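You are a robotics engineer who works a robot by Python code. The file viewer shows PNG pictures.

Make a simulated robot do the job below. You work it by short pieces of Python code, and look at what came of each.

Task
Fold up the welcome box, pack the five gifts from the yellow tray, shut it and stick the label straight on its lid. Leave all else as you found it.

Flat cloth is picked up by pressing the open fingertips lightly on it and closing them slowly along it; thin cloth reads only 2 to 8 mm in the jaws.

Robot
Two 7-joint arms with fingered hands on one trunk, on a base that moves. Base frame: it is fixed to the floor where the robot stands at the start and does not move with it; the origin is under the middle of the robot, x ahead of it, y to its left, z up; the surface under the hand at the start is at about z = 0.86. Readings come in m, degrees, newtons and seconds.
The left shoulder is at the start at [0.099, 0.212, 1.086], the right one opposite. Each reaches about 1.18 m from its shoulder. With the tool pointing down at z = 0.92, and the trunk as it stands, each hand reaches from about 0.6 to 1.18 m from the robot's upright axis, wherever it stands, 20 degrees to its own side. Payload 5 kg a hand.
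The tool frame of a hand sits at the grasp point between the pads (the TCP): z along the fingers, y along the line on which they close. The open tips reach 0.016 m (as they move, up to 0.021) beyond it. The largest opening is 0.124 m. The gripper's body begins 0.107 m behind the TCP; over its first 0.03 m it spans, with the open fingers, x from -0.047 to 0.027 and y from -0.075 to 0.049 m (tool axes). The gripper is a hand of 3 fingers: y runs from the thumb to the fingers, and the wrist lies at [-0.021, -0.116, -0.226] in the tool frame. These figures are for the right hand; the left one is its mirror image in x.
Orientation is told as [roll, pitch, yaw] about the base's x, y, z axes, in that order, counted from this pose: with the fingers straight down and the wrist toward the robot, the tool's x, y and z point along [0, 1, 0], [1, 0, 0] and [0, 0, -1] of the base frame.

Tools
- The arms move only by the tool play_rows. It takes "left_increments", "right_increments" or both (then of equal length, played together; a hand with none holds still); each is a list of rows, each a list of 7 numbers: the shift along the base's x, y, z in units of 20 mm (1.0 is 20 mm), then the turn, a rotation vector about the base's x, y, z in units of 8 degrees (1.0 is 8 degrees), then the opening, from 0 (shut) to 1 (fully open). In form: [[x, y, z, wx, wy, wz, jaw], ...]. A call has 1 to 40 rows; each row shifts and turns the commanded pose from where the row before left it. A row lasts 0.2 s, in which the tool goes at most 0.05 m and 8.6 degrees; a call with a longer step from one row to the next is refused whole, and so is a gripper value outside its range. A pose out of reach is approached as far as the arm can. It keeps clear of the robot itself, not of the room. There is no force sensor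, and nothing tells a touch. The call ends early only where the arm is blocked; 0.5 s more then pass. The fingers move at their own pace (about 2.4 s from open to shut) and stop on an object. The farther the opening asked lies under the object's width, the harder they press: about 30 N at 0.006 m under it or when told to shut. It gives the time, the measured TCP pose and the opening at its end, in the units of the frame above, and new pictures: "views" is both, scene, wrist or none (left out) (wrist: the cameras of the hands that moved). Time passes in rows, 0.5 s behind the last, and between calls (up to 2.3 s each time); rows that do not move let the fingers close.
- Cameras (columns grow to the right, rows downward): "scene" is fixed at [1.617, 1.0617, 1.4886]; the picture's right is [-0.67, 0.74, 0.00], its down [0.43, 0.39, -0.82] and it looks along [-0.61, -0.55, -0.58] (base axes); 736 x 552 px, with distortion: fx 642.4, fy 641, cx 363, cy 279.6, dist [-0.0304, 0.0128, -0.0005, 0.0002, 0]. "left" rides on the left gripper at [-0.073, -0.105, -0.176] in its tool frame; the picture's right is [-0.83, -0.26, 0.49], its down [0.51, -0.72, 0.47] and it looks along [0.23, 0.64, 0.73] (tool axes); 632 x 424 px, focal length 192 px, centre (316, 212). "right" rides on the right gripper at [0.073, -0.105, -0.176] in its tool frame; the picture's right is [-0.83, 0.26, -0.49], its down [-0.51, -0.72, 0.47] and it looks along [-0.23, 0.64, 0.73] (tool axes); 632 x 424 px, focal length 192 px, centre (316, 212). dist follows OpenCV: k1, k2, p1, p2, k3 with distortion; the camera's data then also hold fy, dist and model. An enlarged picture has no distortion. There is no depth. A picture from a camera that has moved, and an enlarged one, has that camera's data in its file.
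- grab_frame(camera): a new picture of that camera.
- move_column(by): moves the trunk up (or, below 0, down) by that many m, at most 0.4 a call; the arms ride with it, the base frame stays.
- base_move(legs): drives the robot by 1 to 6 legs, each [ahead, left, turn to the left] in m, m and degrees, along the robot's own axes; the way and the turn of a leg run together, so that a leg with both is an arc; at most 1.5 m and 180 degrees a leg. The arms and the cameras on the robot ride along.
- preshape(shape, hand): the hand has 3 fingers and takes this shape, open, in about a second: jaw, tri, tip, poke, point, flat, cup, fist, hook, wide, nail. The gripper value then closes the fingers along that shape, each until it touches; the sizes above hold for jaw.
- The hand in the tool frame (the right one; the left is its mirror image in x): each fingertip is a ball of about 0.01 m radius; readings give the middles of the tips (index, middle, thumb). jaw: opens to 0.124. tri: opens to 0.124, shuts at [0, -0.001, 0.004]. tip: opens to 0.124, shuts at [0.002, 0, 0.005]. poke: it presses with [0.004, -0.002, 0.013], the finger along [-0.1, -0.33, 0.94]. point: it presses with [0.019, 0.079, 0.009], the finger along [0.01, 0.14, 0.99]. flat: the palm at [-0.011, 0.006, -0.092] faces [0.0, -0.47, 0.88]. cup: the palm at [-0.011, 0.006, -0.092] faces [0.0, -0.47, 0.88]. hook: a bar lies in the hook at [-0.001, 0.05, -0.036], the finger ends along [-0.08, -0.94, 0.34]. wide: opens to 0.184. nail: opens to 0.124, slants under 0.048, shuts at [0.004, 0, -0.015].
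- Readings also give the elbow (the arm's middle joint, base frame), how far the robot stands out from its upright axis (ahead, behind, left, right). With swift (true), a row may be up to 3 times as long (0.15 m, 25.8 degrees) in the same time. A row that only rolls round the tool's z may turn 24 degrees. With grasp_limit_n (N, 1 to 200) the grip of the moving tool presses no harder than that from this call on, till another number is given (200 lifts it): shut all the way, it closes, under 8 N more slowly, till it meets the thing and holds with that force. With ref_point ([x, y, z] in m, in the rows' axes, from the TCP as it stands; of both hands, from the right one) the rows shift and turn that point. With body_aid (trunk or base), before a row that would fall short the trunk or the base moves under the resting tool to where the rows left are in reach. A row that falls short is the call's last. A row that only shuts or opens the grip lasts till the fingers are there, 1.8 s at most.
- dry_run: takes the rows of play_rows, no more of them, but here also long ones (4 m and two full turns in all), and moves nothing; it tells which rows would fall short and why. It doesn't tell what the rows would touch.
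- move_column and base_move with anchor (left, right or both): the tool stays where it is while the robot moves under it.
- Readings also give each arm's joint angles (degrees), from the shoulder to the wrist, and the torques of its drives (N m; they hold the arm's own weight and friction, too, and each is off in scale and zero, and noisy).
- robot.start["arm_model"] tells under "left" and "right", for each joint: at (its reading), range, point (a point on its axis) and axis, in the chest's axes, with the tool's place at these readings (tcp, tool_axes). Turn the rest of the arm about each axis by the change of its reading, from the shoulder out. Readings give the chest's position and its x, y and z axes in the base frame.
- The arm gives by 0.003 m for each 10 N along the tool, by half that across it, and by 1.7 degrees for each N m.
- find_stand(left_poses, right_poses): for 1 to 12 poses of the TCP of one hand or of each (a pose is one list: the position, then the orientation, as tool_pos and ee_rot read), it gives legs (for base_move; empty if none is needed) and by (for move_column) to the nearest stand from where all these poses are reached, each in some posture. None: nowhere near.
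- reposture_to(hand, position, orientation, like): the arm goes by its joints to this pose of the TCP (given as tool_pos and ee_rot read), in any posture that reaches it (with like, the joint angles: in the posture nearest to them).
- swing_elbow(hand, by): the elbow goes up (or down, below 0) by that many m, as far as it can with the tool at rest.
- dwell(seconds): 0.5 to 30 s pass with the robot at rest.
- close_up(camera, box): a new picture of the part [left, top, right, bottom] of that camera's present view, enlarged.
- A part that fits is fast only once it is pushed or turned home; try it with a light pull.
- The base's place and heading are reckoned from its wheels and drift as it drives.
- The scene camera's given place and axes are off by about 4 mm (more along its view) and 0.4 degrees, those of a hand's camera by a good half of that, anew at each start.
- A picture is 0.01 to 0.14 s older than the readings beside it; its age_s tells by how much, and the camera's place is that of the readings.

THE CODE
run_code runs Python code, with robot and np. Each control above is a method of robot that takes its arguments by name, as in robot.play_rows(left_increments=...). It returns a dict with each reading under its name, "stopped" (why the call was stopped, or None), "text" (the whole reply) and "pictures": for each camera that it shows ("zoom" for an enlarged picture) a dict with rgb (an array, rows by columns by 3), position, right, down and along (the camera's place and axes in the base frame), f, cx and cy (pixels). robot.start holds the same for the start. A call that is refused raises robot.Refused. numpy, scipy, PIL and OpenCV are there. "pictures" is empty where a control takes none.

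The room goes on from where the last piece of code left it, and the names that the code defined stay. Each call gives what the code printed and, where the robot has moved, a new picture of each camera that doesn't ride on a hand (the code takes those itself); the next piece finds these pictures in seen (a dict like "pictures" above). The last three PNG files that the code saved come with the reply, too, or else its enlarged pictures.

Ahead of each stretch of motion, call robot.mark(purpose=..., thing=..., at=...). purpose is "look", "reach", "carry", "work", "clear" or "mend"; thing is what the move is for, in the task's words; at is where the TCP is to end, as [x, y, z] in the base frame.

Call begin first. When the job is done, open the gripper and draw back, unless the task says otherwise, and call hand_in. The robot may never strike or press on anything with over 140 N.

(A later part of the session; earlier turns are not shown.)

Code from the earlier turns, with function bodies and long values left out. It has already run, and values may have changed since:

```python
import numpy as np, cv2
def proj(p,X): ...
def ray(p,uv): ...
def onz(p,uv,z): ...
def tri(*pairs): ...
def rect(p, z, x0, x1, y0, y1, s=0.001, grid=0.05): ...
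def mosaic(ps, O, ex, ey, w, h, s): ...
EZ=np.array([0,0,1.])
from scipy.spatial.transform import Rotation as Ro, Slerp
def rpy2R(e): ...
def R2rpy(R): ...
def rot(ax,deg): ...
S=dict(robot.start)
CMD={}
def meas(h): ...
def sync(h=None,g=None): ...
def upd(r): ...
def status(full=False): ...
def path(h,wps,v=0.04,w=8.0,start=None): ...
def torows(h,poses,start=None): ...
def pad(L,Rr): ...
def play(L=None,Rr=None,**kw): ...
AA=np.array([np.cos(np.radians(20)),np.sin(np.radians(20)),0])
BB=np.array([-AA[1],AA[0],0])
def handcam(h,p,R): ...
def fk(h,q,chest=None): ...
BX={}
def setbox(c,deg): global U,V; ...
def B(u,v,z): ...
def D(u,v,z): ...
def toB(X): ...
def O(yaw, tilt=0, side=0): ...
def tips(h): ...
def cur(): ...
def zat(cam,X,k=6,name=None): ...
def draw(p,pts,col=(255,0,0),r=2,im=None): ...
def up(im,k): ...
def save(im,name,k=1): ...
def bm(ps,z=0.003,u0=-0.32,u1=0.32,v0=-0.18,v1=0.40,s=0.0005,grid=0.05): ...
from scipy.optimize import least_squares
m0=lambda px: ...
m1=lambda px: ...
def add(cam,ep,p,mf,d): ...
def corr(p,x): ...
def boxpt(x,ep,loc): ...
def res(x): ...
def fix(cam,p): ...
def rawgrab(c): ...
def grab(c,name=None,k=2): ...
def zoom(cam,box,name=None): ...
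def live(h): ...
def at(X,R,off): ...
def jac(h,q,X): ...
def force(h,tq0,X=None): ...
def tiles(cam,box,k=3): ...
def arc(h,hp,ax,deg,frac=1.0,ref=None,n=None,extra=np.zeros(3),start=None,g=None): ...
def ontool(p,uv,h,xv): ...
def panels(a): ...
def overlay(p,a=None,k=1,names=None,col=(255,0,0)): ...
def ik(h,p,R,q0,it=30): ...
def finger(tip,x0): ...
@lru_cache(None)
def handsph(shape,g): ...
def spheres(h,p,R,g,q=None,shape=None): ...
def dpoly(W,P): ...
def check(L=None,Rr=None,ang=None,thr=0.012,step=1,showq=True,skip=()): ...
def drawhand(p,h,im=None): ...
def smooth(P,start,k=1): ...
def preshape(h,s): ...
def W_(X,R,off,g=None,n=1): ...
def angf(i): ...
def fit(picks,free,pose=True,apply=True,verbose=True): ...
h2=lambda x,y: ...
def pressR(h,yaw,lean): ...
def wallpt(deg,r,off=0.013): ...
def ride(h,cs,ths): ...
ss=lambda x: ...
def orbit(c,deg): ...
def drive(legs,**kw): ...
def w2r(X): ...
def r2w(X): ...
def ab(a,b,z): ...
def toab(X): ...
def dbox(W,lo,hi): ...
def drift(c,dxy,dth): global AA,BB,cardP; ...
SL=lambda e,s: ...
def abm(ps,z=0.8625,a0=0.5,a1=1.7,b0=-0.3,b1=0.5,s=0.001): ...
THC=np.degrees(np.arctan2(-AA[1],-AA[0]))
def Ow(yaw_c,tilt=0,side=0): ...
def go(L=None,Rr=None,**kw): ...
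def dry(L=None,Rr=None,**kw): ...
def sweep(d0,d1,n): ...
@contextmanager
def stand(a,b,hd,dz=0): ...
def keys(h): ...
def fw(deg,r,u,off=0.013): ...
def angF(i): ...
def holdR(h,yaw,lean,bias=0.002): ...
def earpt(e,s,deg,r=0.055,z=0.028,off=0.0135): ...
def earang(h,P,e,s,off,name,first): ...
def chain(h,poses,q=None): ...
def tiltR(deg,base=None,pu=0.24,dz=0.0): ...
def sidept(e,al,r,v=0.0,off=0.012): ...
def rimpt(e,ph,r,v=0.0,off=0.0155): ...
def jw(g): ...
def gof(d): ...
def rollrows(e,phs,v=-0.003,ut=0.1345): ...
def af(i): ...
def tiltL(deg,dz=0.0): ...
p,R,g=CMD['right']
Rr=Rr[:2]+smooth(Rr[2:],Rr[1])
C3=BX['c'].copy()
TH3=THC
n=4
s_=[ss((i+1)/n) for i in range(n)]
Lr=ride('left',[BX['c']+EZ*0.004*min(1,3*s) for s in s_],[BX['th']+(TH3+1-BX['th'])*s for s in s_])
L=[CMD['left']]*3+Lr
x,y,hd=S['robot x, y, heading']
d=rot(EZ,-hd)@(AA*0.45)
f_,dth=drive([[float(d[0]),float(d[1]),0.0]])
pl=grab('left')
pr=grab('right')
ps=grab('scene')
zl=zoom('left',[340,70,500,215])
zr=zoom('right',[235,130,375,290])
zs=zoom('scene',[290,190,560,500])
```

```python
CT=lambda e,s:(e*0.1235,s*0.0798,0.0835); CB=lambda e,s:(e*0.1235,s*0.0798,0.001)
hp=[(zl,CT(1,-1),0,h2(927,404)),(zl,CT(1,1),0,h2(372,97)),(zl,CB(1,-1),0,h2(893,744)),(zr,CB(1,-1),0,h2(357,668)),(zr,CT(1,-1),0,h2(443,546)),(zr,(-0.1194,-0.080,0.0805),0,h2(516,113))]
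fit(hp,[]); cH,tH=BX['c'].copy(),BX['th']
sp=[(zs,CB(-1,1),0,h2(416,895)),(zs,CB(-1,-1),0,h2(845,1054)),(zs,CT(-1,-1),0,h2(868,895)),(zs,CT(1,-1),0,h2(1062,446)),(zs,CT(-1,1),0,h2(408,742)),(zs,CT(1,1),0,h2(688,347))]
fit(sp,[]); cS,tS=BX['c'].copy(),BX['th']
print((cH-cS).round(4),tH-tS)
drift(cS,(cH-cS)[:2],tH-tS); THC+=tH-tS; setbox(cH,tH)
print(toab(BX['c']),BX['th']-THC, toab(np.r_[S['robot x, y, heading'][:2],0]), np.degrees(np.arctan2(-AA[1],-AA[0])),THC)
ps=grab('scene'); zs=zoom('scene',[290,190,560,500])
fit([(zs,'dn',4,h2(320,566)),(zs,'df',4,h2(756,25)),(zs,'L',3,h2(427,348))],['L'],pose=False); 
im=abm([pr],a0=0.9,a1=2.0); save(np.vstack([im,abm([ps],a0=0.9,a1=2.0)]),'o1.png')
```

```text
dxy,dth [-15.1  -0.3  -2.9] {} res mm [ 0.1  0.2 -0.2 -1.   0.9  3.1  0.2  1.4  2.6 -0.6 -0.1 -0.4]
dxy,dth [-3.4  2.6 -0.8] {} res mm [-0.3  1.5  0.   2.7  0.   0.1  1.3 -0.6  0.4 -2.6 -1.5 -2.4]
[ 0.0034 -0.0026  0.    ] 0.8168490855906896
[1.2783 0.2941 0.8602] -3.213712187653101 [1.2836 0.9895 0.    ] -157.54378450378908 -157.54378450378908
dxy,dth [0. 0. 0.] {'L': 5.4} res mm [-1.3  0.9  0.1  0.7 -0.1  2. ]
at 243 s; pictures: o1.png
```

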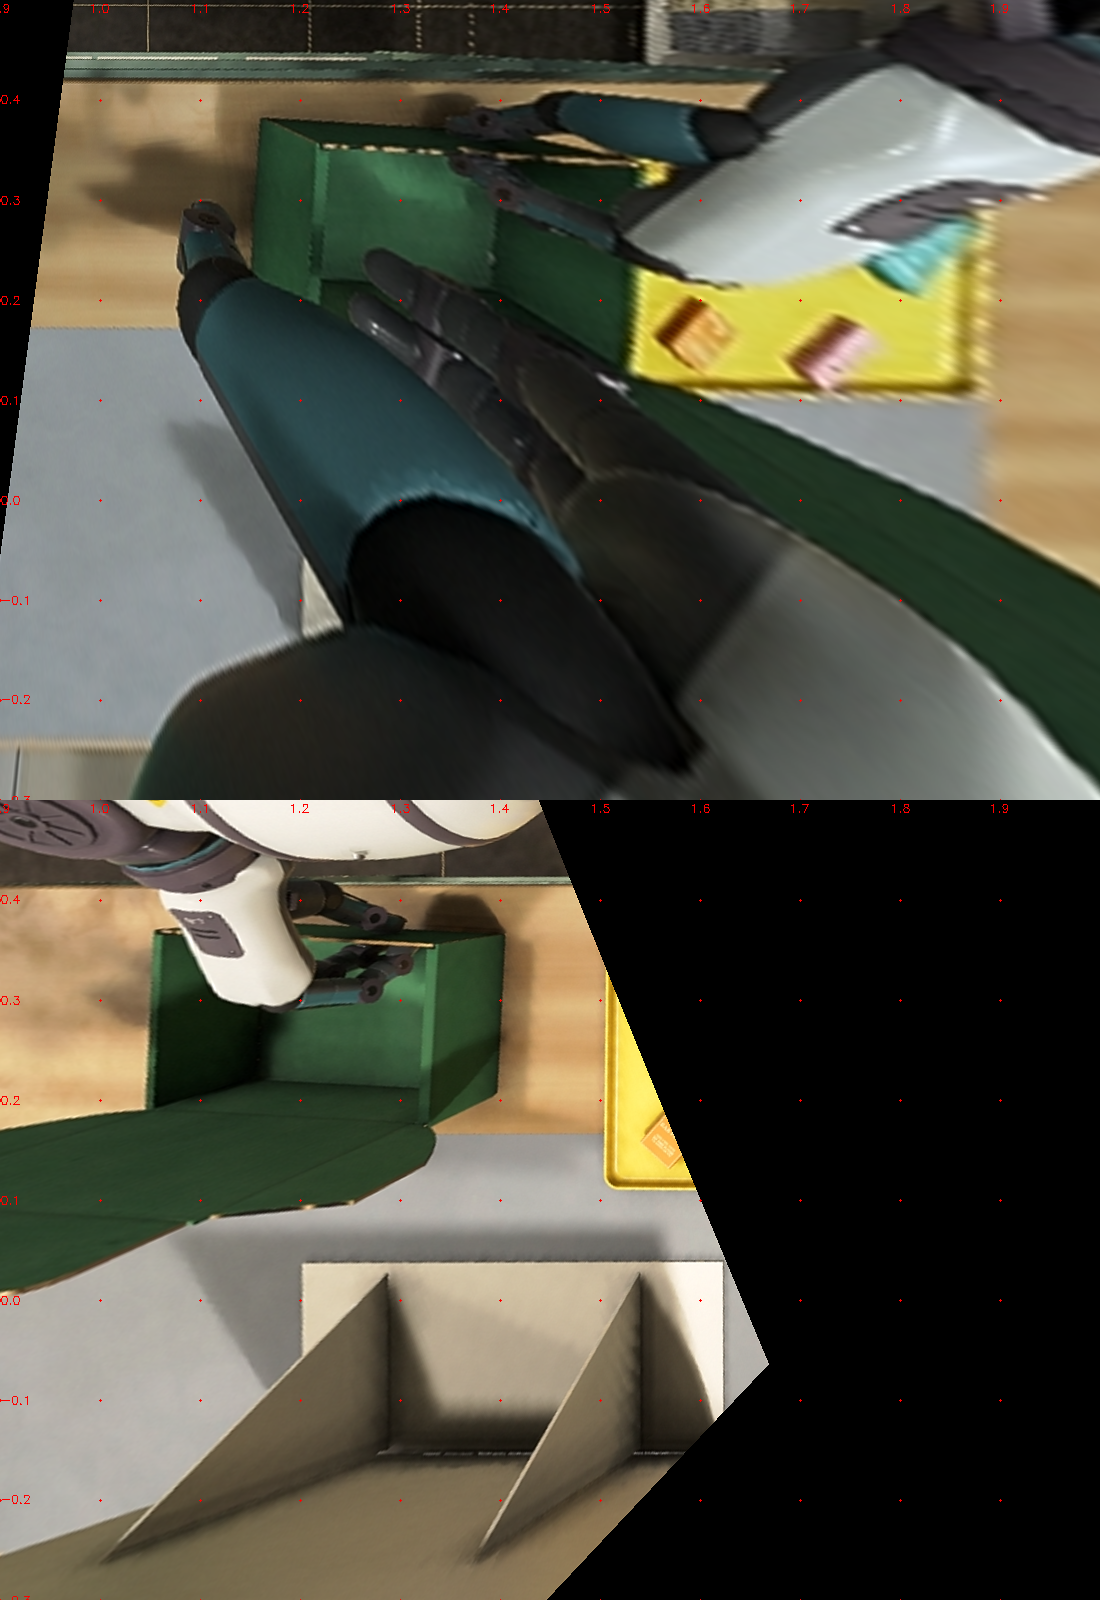

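```python
ZT=0.8602
p,R,g=CMD['left']
L=path('left',[(p,R,0.3,1),(p+EZ*0.045,R,0.33,1),(p+EZ*0.09,R,0.38,1),(ab(1.42,0.37,ZT+0.17),Ow(92,2),0.5),(ab(1.60,0.35,ZT+0.19),Ow(100,0),0.6)])
L=L[:3]+smooth(L[3:],L[2])
L2=path('left',[(ab(1.76,0.31,ZT+0.19),Ow(100,0),0.6)],start=L[-1])
check(L+L2,None,thr=0.01)
robot.mark(purpose='reach',thing='gifts on the yellow tray',at=L2[-1][0].tolist())
go(L); v1=tiles('left',[0,0,632,424],3) if False else [grab('left')]
save(v1[0]['rgb'],'z1.png',2)
pr=grab('right'); save(pr['rgb'],'z2.png',2)
```

```text
left 18 q [ 97.  85. -69. 115.  64. -66.  46.] elbowB [-0.6527 -0.5652  0.3891]
every row is in reach
at 248 s; pictures: scene, z1.png, z2.png
```

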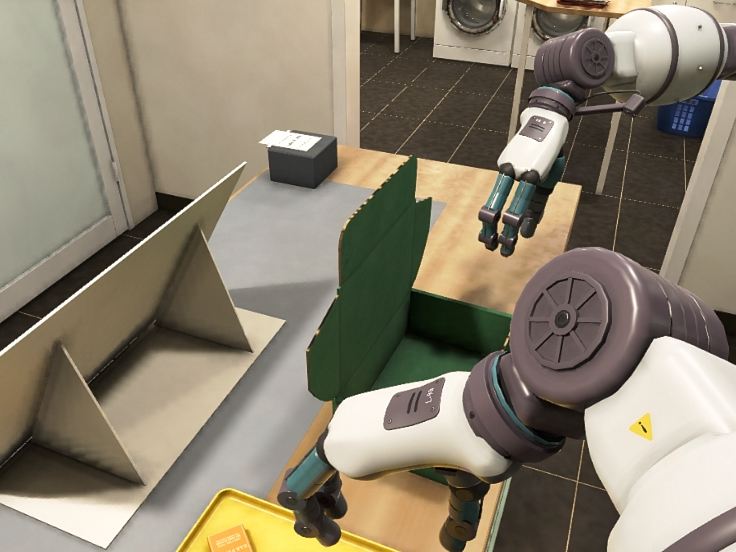

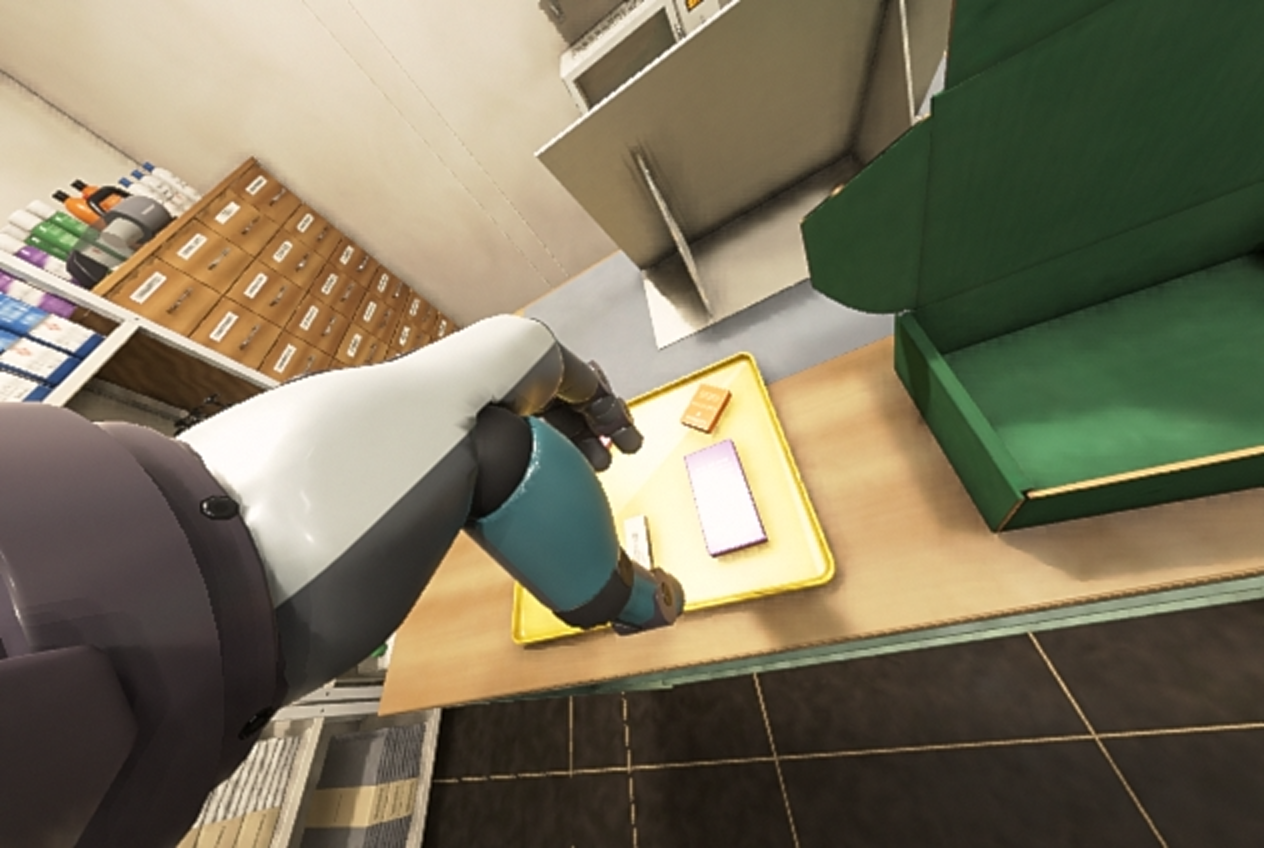

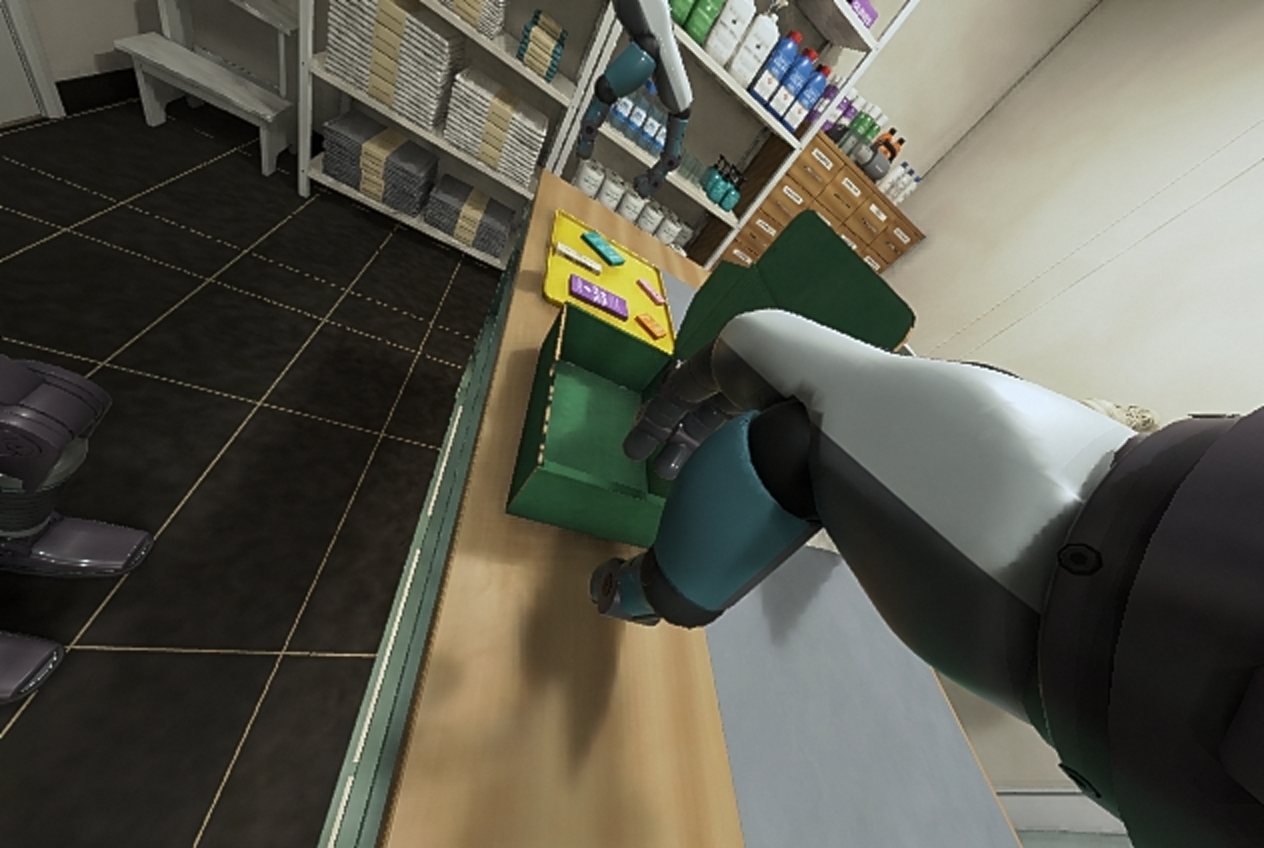

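```python
gl=zoom('left',[300,180,420,290]); gr=zoom('right',[265,105,345,175]); gs=zoom('scene',[170,480,290,552])
save(gl['rgb'],'z1.png',2); save(gr['rgb'],'z2.png',2); save(gs['rgb'],'z3.png',1)
```

```text
at 248 s; pictures: z1.png, z2.png, z3.png
```

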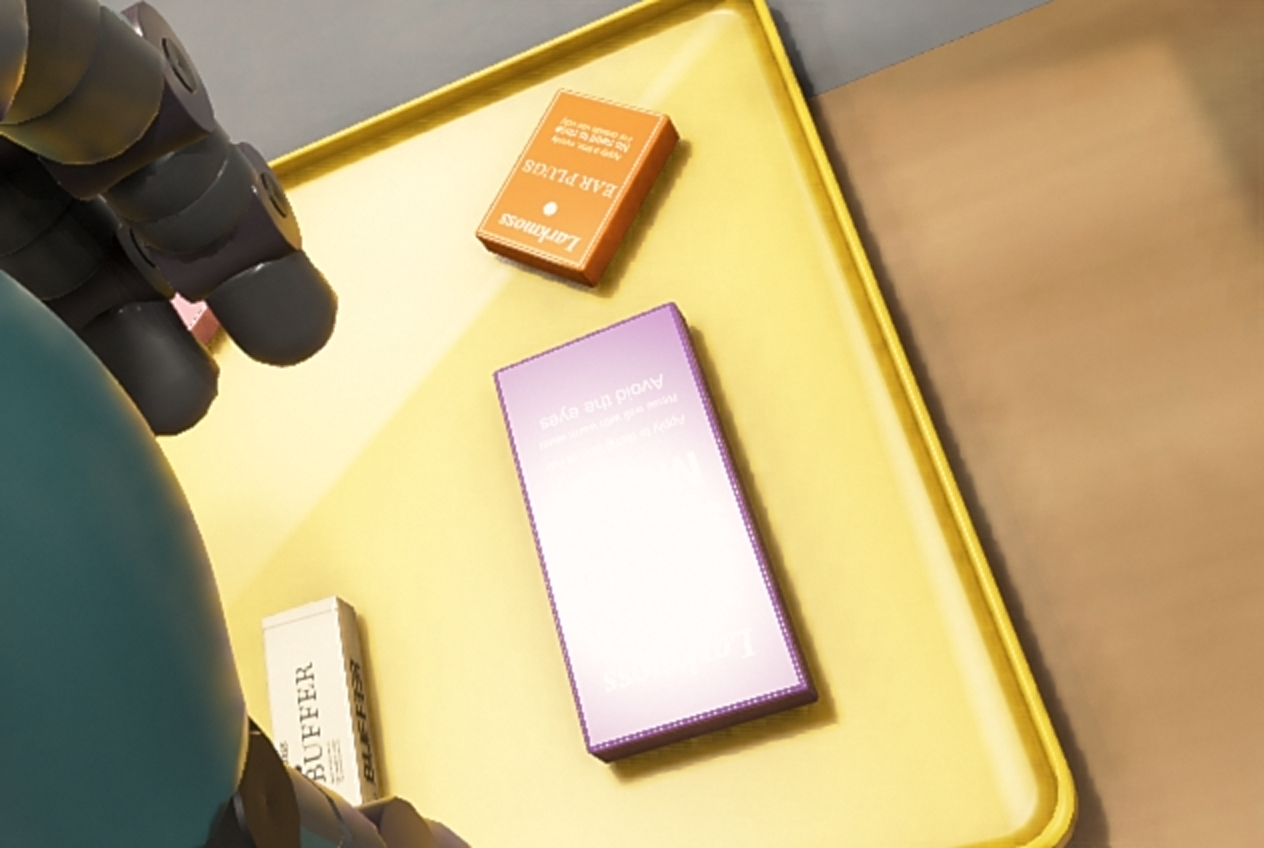

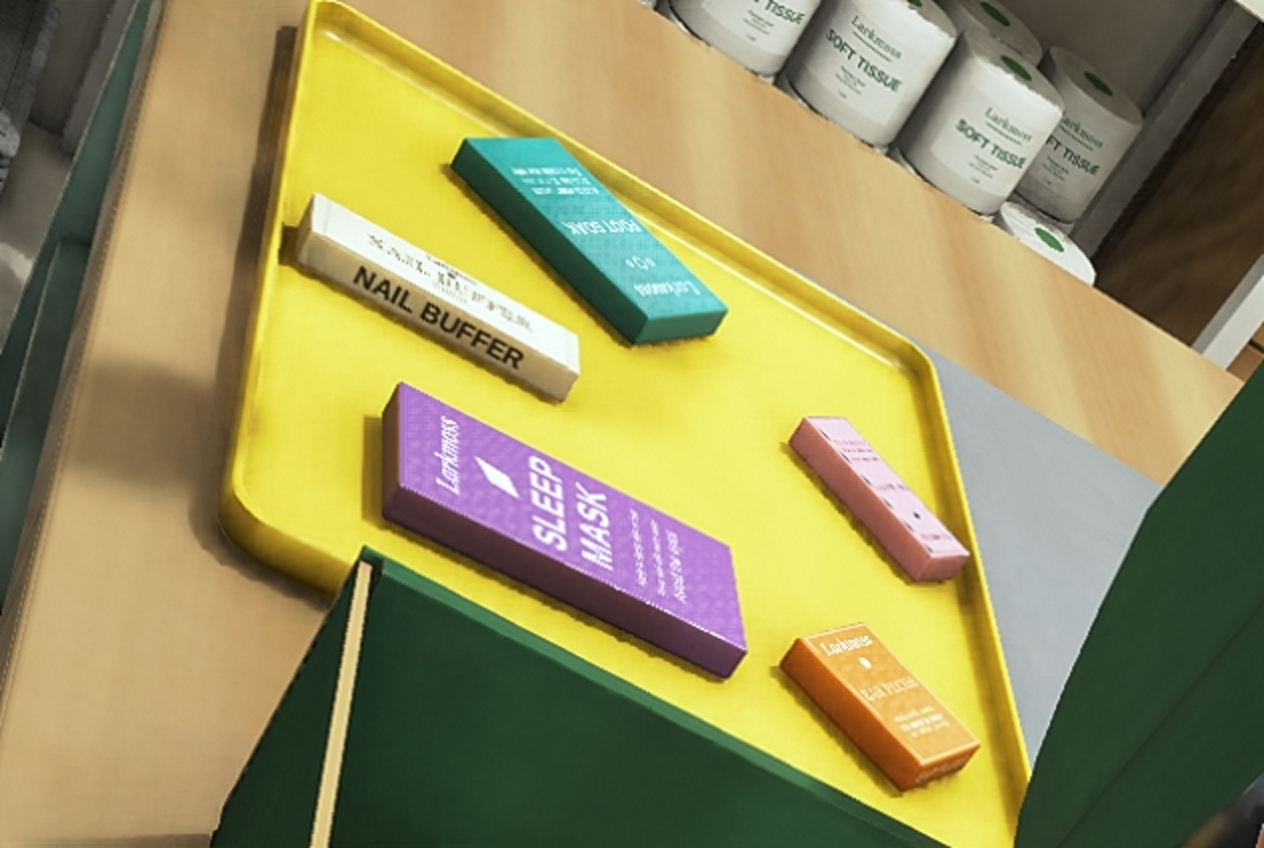

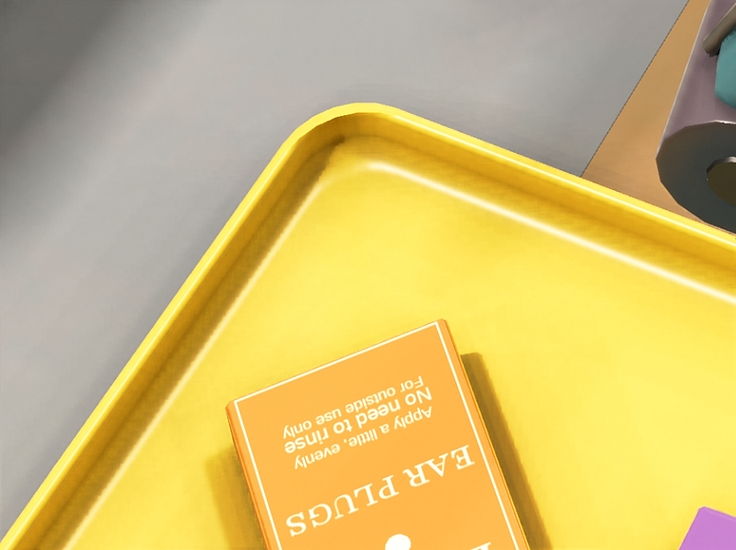

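```python
Z0=ZT+0.003
def gcorn(x,i,j,top,z0=None):
    a,b,yaw,l,w,h=x[:6]; t=np.radians(yaw); d=np.array([np.cos(t),np.sin(t)]); n=np.array([-d[1],d[0]])
    q=np.array([a,b])+d*i*l/2+n*j*w/2; return ab(q[0],q[1],(Z0 if z0 is None else z0)+(h if top else 0))
def gfit(x0,pk,freez=False,fixdim=False):
    def f(x):
        xx=np.r_[x[:3],x0[3:6]] if fixdim else x
        r=[]
        for p,i,j,top,uv in pk:
            X=gcorn(xx,i,j,top,x[6] if freez else None); r+=list((proj(p,X)-uv)/p['f']*((X-p['position'])@p['along'])*1000)
        return np.array(r)
    s=least_squares(f,np.r_[x0,Z0] if freez else (x0[:3] if fixdim else x0),x_scale='jac'); out=np.r_[s.x[:3],x0[3:6]] if fixdim else s.x
    print(out.round(4),'res',s.fun.round(1)); return out[:6]
# i=+1: the end toward +b ; j=+1: left of that direction (toward -a)
G={}
pkP=[(gl,1,-1,1,h2(587,750)),(gl,1,1,1,h2(811,684)),(gl,-1,1,1,h2(672,302)),(gl,-1,-1,1,h2(493,372)),(gl,1,-1,0,h2(603,763)),(gl,1,1,0,h2(818,703)),
 (gr,1,-1,1,h2(400,381)),(gr,1,1,1,h2(397,487)),(gr,-1,1,1,h2(746,651)),(gr,-1,-1,1,h2(731,547)),(gr,1,1,0,h2(383,517)),(gr,-1,1,0,h2(725,680))]
gfit(np.array([1.6,0.28,90,0.1,0.05,0.014]),pkP,True); G['mask']=gfit(np.array([1.6,0.28,90,0.1,0.05,0.014]),pkP)
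pkO=[(gl,1,-1,1,h2(476,235)),(gl,1,1,1,h2(586,272)),(gl,-1,-1,1,h2(559,88)),(gl,-1,1,1,h2(669,115)),(gl,1,1,0,h2(597,287)),(gl,-1,1,0,h2(679,138)),
 (gr,1,1,1,h2(800,638)),(gr,1,-1,1,h2(864,623)),(gr,-1,1,1,h2(923,765)),(gr,-1,-1,1,h2(980,744)),(gr,1,1,0,h2(780,666)),(gr,-1,1,0,h2(902,791))]
gfit(np.array([1.6,0.17,50,0.05,0.035,0.014]),pkO,True); G['plugs']=gfit(np.array([1.6,0.17,50,0.05,0.035,0.014]),pkO)
print(toab(onz(gs,np.array([443,319.]),Z0+G['plugs'][5])).round(4),toab(gcorn(G['plugs'],-1,1,1)).round(4))
G['buffer']=gfit(np.array([1.7,0.33,85,0.09,0.022,0.014]),[(gl,-1,-1,1,h2(262,618)),(gl,-1,1,1,h2(337,596)),(gr,-1,1,1,h2(577,375)),(gr,-1,-1,1,h2(578,336)),(gr,1,-1,1,h2(317,192)),(gr,1,1,1,h2(312,233)),(gr,1,1,0,h2(297,261)),(gr,-1,1,0,h2(563,402))])
G['soak']=gfit(np.array([1.8,0.26,50,0.11,0.05,0.014]),[(gr,1,1,1,h2(467,138)),(gr,1,-1,1,h2(556,138)),(gr,-1,-1,1,h2(727,310)),(gr,-1,1,1,h2(649,320)),(gr,1,1,0,h2(452,166)),(gr,-1,1,0,h2(633,345)),(gr,-1,-1,0,h2(714,335))])
G['pink']=gfit(np.array([1.73,0.16,50,0.07,0.025,0.014]),[(gr,1,1,1,h2(806,417)),(gr,1,-1,1,h2(844,418)),(gr,-1,-1,1,h2(970,555)),(gr,-1,1,1,h2(930,560)),(gr,1,1,0,h2(789,443)),(gr,-1,1,0,h2(915,582)),(gr,-1,-1,0,h2(953,578))])
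im=abm([gl,gr],z=Z0+0.012,a0=1.45,a1=1.95,b0=0.05,b1=0.45,s=0.0005)
for n,x in G.items():
    P=np.array([toab(gcorn(x,i,j,1))[:2] for i,j in[(1,1),(1,-1),(-1,-1),(-1,1)]]); cv2.polylines(im,[np.round(np.c_[(P[:,0]-1.45)/0.0005,(0.45-P[:,1])/0.0005]).astype(np.int32)],True,(255,0,0),1)
save(im,'o1.png')
```

```text
[ 1.5876  0.2757 91.0249  0.1079  0.0543  0.0114  0.8646] res [ 0.3  1.6 -0.7  2.   1.1  1.6  0.6  1.7  0.2  0.8  0.2  0.4  1.6  0.3  2.2 -0.4  1.3  0.1  0.8 -0.1  1.1  0.7  1.5  0.3]
[ 1.588   0.2755 91.0434  0.108   0.0541  0.0125] res [ 0.2  1.5 -1.1  2.   0.7  1.7  0.4  1.7  0.4  1.   0.1  0.7  1.6  0.5  2.3 -0.3  1.3  0.1  0.8  0.1  0.6  1.7  0.9  1.2]
[ 1.579   0.1679 47.2049  0.0534  0.039   0.0108  0.8653] res [ 0.5  0.9 -0.1  0.8  0.4  1.8  0.5  1.9  0.3  1.4  0.7  0.8  1.1  0.2  0.9 -0.3  1.3  0.   1.8 -0.4  1.3  0.   1.4  0.2]
[ 1.5794  0.1674 47.2254  0.0535  0.0384  0.0124] res [ 0.4  1.  -0.7  0.8  0.3  1.9 -0.2  1.8  0.3  2.1  0.5  1.6  1.4  0.4  0.9 -0.1  1.6  0.2  1.8 -0.1  0.7  1.5  0.8  1.6]
[1.5468 0.165  0.8756] [1.5472 0.1608 0.8756]
[ 1.6884  0.3157 88.7171  0.0892  0.0242  0.0115] res [-0.1  1.9 -0.2  1.7  1.4  0.2  0.8  0.8  0.2  0.4  0.1 -1.1 -0.2  0.6  0.3  1.4]
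[ 1.7923  0.2594 49.2145  0.0893  0.0531  0.0106] res [-0.3  0.1 -0.5  0.7  0.7  0.1  0.  -0.8  0.   0.   0.1 -0.3 -0.2  0.2]
[ 1.7154  0.15   41.185   0.0688  0.0247  0.0102] res [-0.5  0.3  0.2  0.3 -0.1  0.2  0.7 -0.7 -0.1 -0.3 -0.1 -0.1 -0.1  0.2]
at 248 s; pictures: o1.png
```

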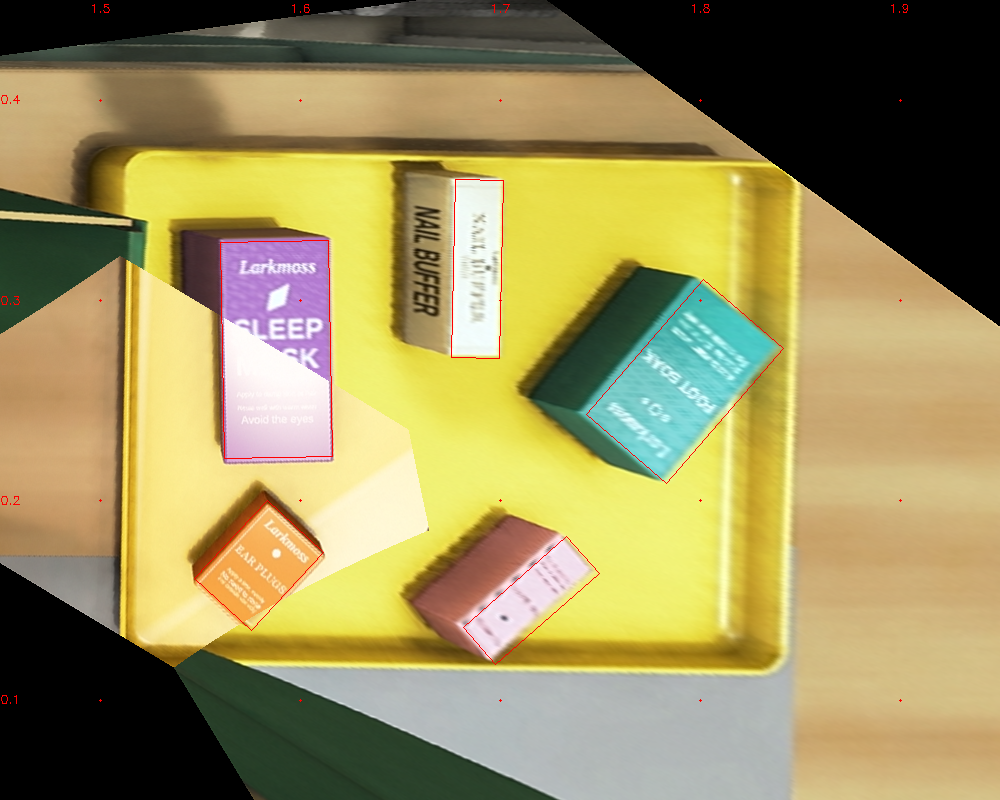

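```python
ZF=0.8645
def gyaw(n,opt):
    return G[n][2]-180+90+opt   # counter-frame hand yaw that closes across the short side (opt=0 or 180)
for n,opts in[('mask',[0]),('buffer',[0]),('plugs',[0,180,90]),('soak',[0,180,90]),('pink',[0,180])]:
    for o in opts:
        y=gyaw(n,o); X=ab(G[n][0],G[n][1],ZF+0.016)
        P=path('left',[(X+EZ*0.12,Ow(y,0)),(X,Ow(y,0))]); print(n,round(y),end=' '); r=dry(P); 
        print('    ',chain('left',[('g',X+EZ*0.12,Ow(y,0)),('g',X,Ow(y,0))])[-1])
sv=list(CMD['left'])
for w,u,v,z,yaw,lean in[(0.066,-0.02,0.005,0.018,0,0),(0.066,-0.02,0.005,0.018,0,6),(0.066,-0.02,0.005,0.018,0,-6),(0.036,0.046,0.005,0.018,0,6),(0.036,0.04,0.005,0.018,0,6)]:
    print('--',w,u,v,yaw,lean); P=path('left',[(B(u,v,0.2),O(yaw,0,lean),w/0.124),(B(u,v,z),O(yaw,0,lean),w/0.124)])
    check(P,None,thr=0.01,skip=['base','eFn','eBn','eFf','eBf'])
```

```text
mask 1 every row is in reach
     ('g', [90, 61, -73, 89, 112, -68, -69], 0, 47)
buffer -1 every row is in reach
     ('g', [89, 69, -73, 88, 118, -72, -80], 0, 43)
plugs -43 every row is in reach
     ('g', [98, 35, -74, 48, 108, -103, -116], 0, 12)
plugs 137 every row is in reach
     ('g', [93, 48, -77, 96, 38, -91, 96], 0, 23)
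plugs 47 every row is in reach
     ('g', [91, 57, -73, 87, 87, -50, -16], 0, 56)
soak -41 every row is in reach
     ('g', [95, 54, -73, 55, 109, -106, -126], 0, 8)
soak 139 every row is in reach
     ('g', [89, 72, -77, 104, 42, -78, 90], 0, 36)
soak 49 every row is in reach
     ('g', [87, 76, -74, 87, 107, -47, -39], 0, 56)
pink -49 every row is in reach
     ('g', [105, 26, -86, 13, 108, -112, -148], 3, 2)
pink 131 every row is in reach
     ('g', [92, 58, -75, 91, 41, -77, 81], 0, 38)
-- 0.066 -0.02 0.005 0 0
('left', 'T') rows 14-17 min -4 mm at 16 wrist ['wrist']
('left', 'L') rows 16-17 min -4 mm at 17 wrist ['wrist']
('left', 'dn') rows 16-17 min -4 mm at 17 wrist ['wrist']
('left', 'table') rows 17-17 min 1 mm at 17 mid3 ['mid3']
left 18 q [ 91.  39. -75.  95.  96. -62. -44.] elbowB [-0.4618 -0.2736  0.249 ]
-- 0.066 -0.02 0.005 0 6
('left', 'table') rows 17-17 min 2 mm at 17 idx3 ['idx3']
left 18 q [ 91.  41. -76.  99.  91. -58. -43.] elbowB [-0.4743 -0.2831  0.2508]
-- 0.066 -0.02 0.005 0 -6
('left', 'T') rows 13-17 min -24 mm at 15 wrist ['wrist']
('left', 'L') rows 15-17 min -24 mm at 17 wrist ['wrist']
('left', 'dn') rows 15-17 min -26 mm at 17 wrist ['wrist']
('left', 'table') rows 17-17 min -0 mm at 17 mid3 ['mid3']
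left 18 q [ 92.  37. -75.  90. 101. -67. -45.] elbowB [-0.4483 -0.2642  0.2469]
-- 0.036 0.046 0.005 0 6
('L-R', '') rows 12-15 min 9 mm at 13 idx1/mid2 ['idx1/mid1', 'idx1/mid2']
('left', 'Sf') rows 16-17 min 1 mm at 17 idx1 ['idx1', 'idx2']
('left', 'Rf') rows 16-17 min -1 mm at 17 idx1 ['idx1', 'idx2']
('left', 'If') rows 16-17 min -7 mm at 17 idx1 ['idx1', 'idx2']
('left', 'table') rows 17-17 min 2 mm at 17 idx3 ['idx3']
left 18 q [ 92.  35. -77.  98.  87. -58. -38.] elbowB [-0.4311 -0.2537  0.2431]
-- 0.036 0.04 0.005 0 6
('L-R', '') rows 12-15 min 15 mm at 13 idx1/mid2 ['idx1/mid1', 'idx1/mid2']
('left', 'Rf') rows 16-17 min 5 mm at 17 idx1 ['idx1', 'idx2']
('left', 'If') rows 16-17 min -1 mm at 17 idx1 ['idx1', 'idx2']
('left', 'table') rows 17-17 min 2 mm at 17 idx3 ['idx3']
('left', 'Sf') rows 17-17 min 7 mm at 17 idx1 ['idx1']
left 18 q [ 92.  35. -77.  98.  88. -58. -38.] elbowB [-0.4353 -0.2562  0.2438]
at 248 s; pictures: scene
```

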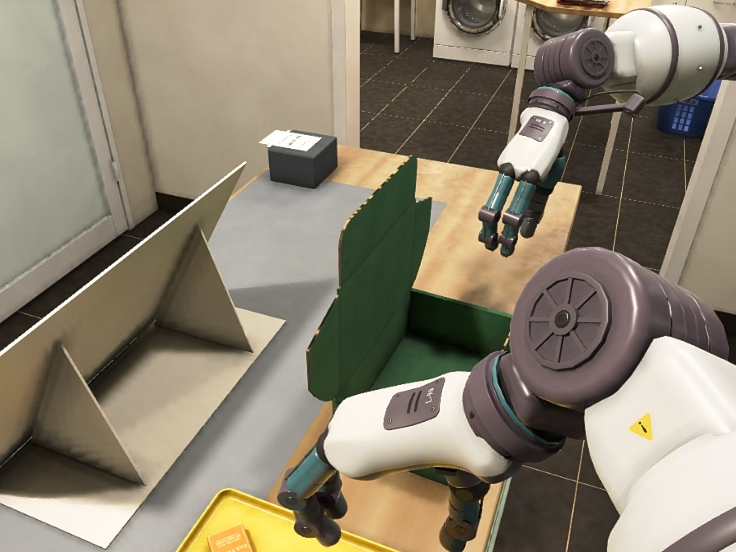

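```python
def gw(w): return min(1.0,w/0.124)
def pick(n,yaw,w,lean=0.0,look=None):
    """from the hover: go down on the gift, shut, lift"""
    X=ab(G[n][0],G[n][1],ZF+0.0135); R=Ow(yaw,0,lean); e=meas('left')[0]-CMD['left'][0]; e=np.clip(e,-0.005,0.005)
    L=path('left',[(X-e+EZ*0.012,R,gw(w+0.018),1),(X-e,R,gw(w+0.014),1),(None,None,0.0,1)])
    go(L,grasp_limit_n=10); t=tips('left'); print('width',S['left_width'],'tips z',(t[:,2]-ZF).round(4),'tcp err',((meas('left')[0]-X)*1000).round(1))
    return e
def hover(n,yaw,w,lean=0.0,dz=0.045):
    return (ab(G[n][0],G[n][1],ZF+0.0135+dz),Ow(yaw,0,lean),gw(w+0.026))
y=gyaw('mask',0); H=hover('mask',y,0.054,2)
L=path('left',[(H[0]+EZ*0.05+BB*0.02,Ow(y+25,0,2),H[2]),H+(3,)]); L=smooth(L,CMD['left'])
check(L,None,thr=0.01)
robot.mark(purpose='reach',thing='sleep mask (gift)',at=(H[0]-EZ*0.045).tolist())
go(L); status()
pl=grab('left'); im=up(pl['rgb'],2)
def gdraw(p,im,k,names=None):
    for n,x in G.items():
        if names and n not in names: continue
        P=np.array([gcorn(x,i,j,1) for i,j in[(1,1),(1,-1),(-1,-1),(-1,1)]])
        if ((P-p['position'])@p['along']).min()>0.03: cv2.polylines(im,[np.round(((proj(p,P)+0.5)*k-0.5)*16).astype(np.int32)],True,(255,0,0),1,cv2.LINE_AA,4)
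    return im
save(gdraw(pl,im,2),'o1.png')
```

```text
left 14 q [ 92.  62. -72.  92. 112. -69. -67.] elbowB [-0.5928 -0.4041  0.3125]
every row is in reach
t 251.0 stopped None
left [1.4204 0.8645 0.9232] [   1.9    0.1 -156.7] w 0.0804 err mm [ 0.2 -0.6  0.2] deg [ 0.1 -0.1 -0.2]
   q [90.3, 61.8, -69.2, 91.6, 111.0, -70.0, -66.4] elb [1.5489, 1.3422, 1.1679]
right [0.9313 0.7443 1.0246] [ 0.  -9.8  5.4] w 0.0607 err mm [ 1.2 -1.6  0.1] deg [-0.1  0.1  0.1]
   q [99.3, 64.5, -74.9, 113.3, 108.6, -52.4, -34.6] elb [0.382, 0.9047, 1.2052]
at 251 s; pictures: scene, o1.png
```

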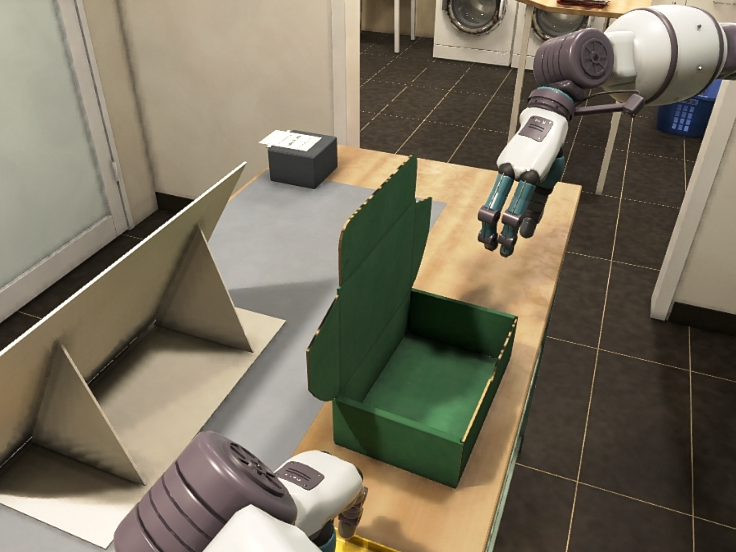

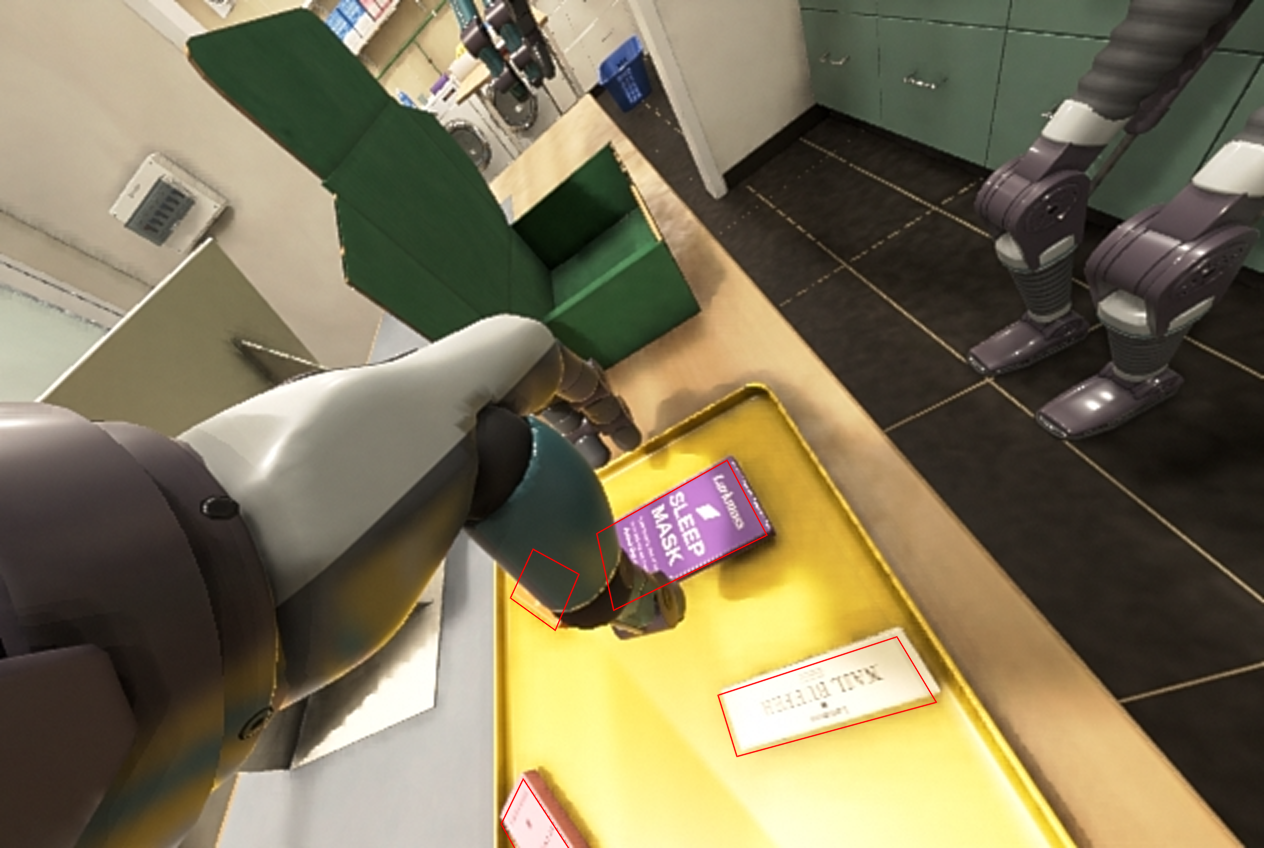

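```python
pl_h=pl
e=pick('mask',y,0.054,2)
p,R,g=CMD['left']
robot.mark(purpose='carry',thing='sleep mask (gift)',at=B(-0.024,0.005,0.018).tolist())
go(path('left',[(p+EZ*0.012,R,0,1),(p+EZ*0.045,R,0,1)])); status()
pl=grab('left'); save(pl['rgb'],'o1.png',2); zr=zoom('right',[265,105,345,175],'z2.png')
```

```text
every row is in reach
width 0.0531 tips z [0.0113 0.012  0.0132] tcp err [-0.2 -0.5  2.4]
every row is in reach
t 253.4 stopped None
left [1.4234 0.8653 0.9233] [   1.9    0.2 -156.5] w 0.0498 err mm [ 3.3 -0.4  0.5] deg [ 0.2 -0.1  0. ]
   q [89.8, 61.8, -68.7, 91.4, 110.7, -70.2, -66.4] elb [1.5507, 1.3434, 1.166]
right [0.9313 0.7459 1.0245] [ 0.2 -9.9  5.3] w 0.0607 err mm [1.2 0.  0. ] deg [0.1 0.  0. ]
   q [99.1, 64.4, -74.9, 113.3, 108.6, -52.3, -34.7] elb [0.382, 0.9047, 1.2052]
at 253 s; pictures: scene, o1.png, z2.png
```

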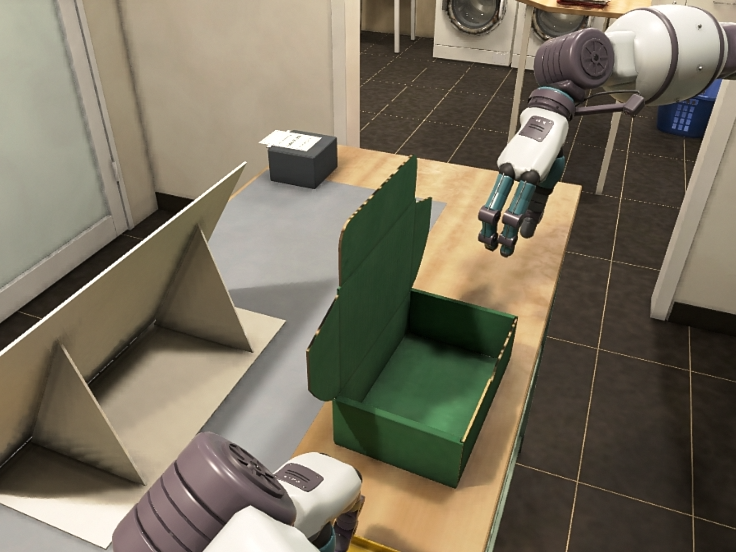

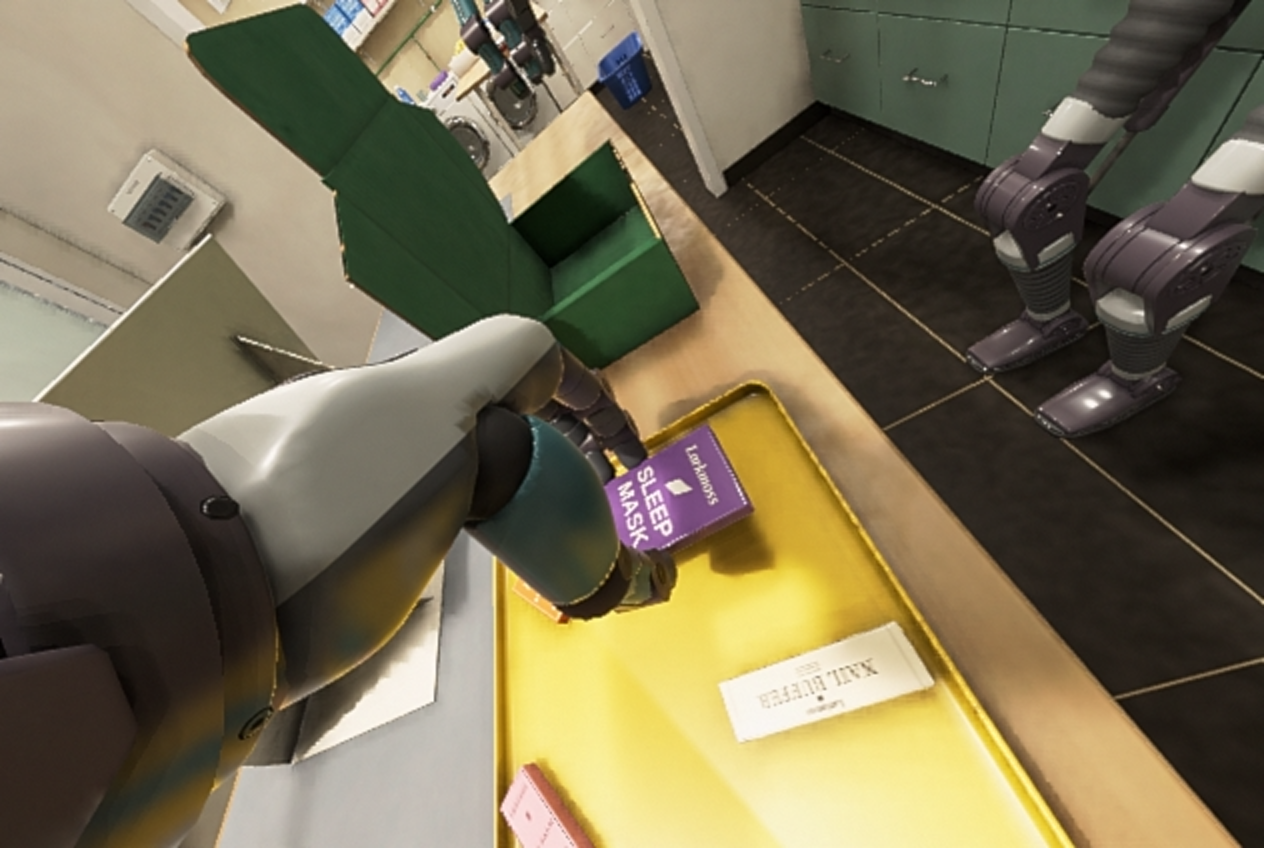

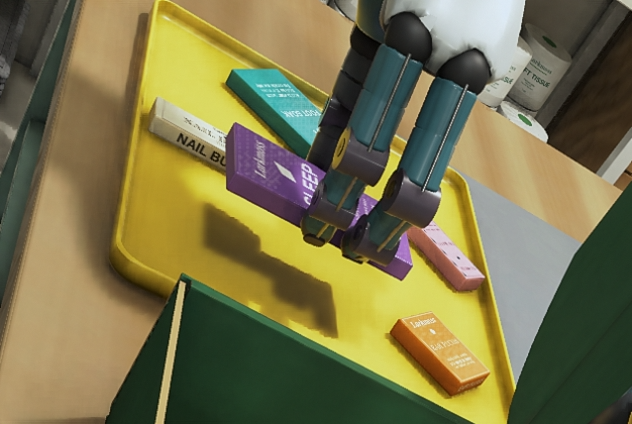

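```python
def carry(u,v,zb,yaw=0,lean=5,vmax=0.04):
    p,R,g=CMD['left']; q=toB(p); Rp=O(yaw,0,lean); zc=0.128
    mid=Ro.from_matrix([R,Rp]).mean([0.85,0.15]).as_matrix()
    L=path('left',[(B(q[0]+0.03,q[1]+(-0.012-q[1])*0.2,zc-0.012),mid,0),(B(u-0.045,-0.014,zc),Rp,0),(B(u,-0.004,zc-0.016),Rp,0,1),(B(u,v,zb+0.042),Rp,0,2)],v=vmax)
    L=smooth(L,CMD['left'])
    L+=path('left',[(B(u,v,zb+0.023),Rp,0,1),(B(u,v,zb+0.0165),Rp,0,1)],start=L[-1])
    return L
SK=['base','eFn','eBn','eFf','eBf']
L=carry(-0.024,0.005,0.003)
p,R,g=CMD['right']; Rr=path('right',[(B(0.255,-0.04,0.175),O(172,12),0.5,4)])
Lc=[[a,b,0.44] for a,b,c in L]; check(Lc,Rr,thr=0.01,skip=SK)
go(L,Rr); status(); print(toB(meas('left')[0]).round(4))
zs=zoom('scene',[330,280,530,470],'z1.png'); pl=grab('left','z2.png')
```

```text
('left', 'table') rows 12-13 min 3 mm at 13 idx3 ['idx3']
left 14 q [ 90.  41. -74.  98.  92. -60. -44.] elbowB [-0.4731 -0.2853  0.247 ]
right 14 q [ 98.  68. -73. 107. 121. -59. -52.] elbowB [ 0.67   -0.4041  0.3516]
every row is in reach
t 256.7 stopped None
left [1.1499 0.7694 0.8814] [   4.7   -0.2 -160.7] w 0.0494 err mm [-1.3  2.3  1.7] deg [0.2 0.3 0.1]
   q [91.8, 41.1, -76.8, 98.4, 93.3, -58.2, -43.7] elb [1.4823, 1.1891, 1.1186]
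right [0.8743 0.7177 1.0353] [  0.  -12.   11.4] w 0.0607 err mm [1.3 0.  0.1] deg [-0.  -0.   0.2]
   q [96.3, 67.6, -70.4, 107.1, 120.1, -59.4, -51.5] elb [0.3653, 0.9235, 1.2043]
[-0.0235  0.0024  0.0212]
at 257 s; pictures: scene, z1.png, z2.png
```

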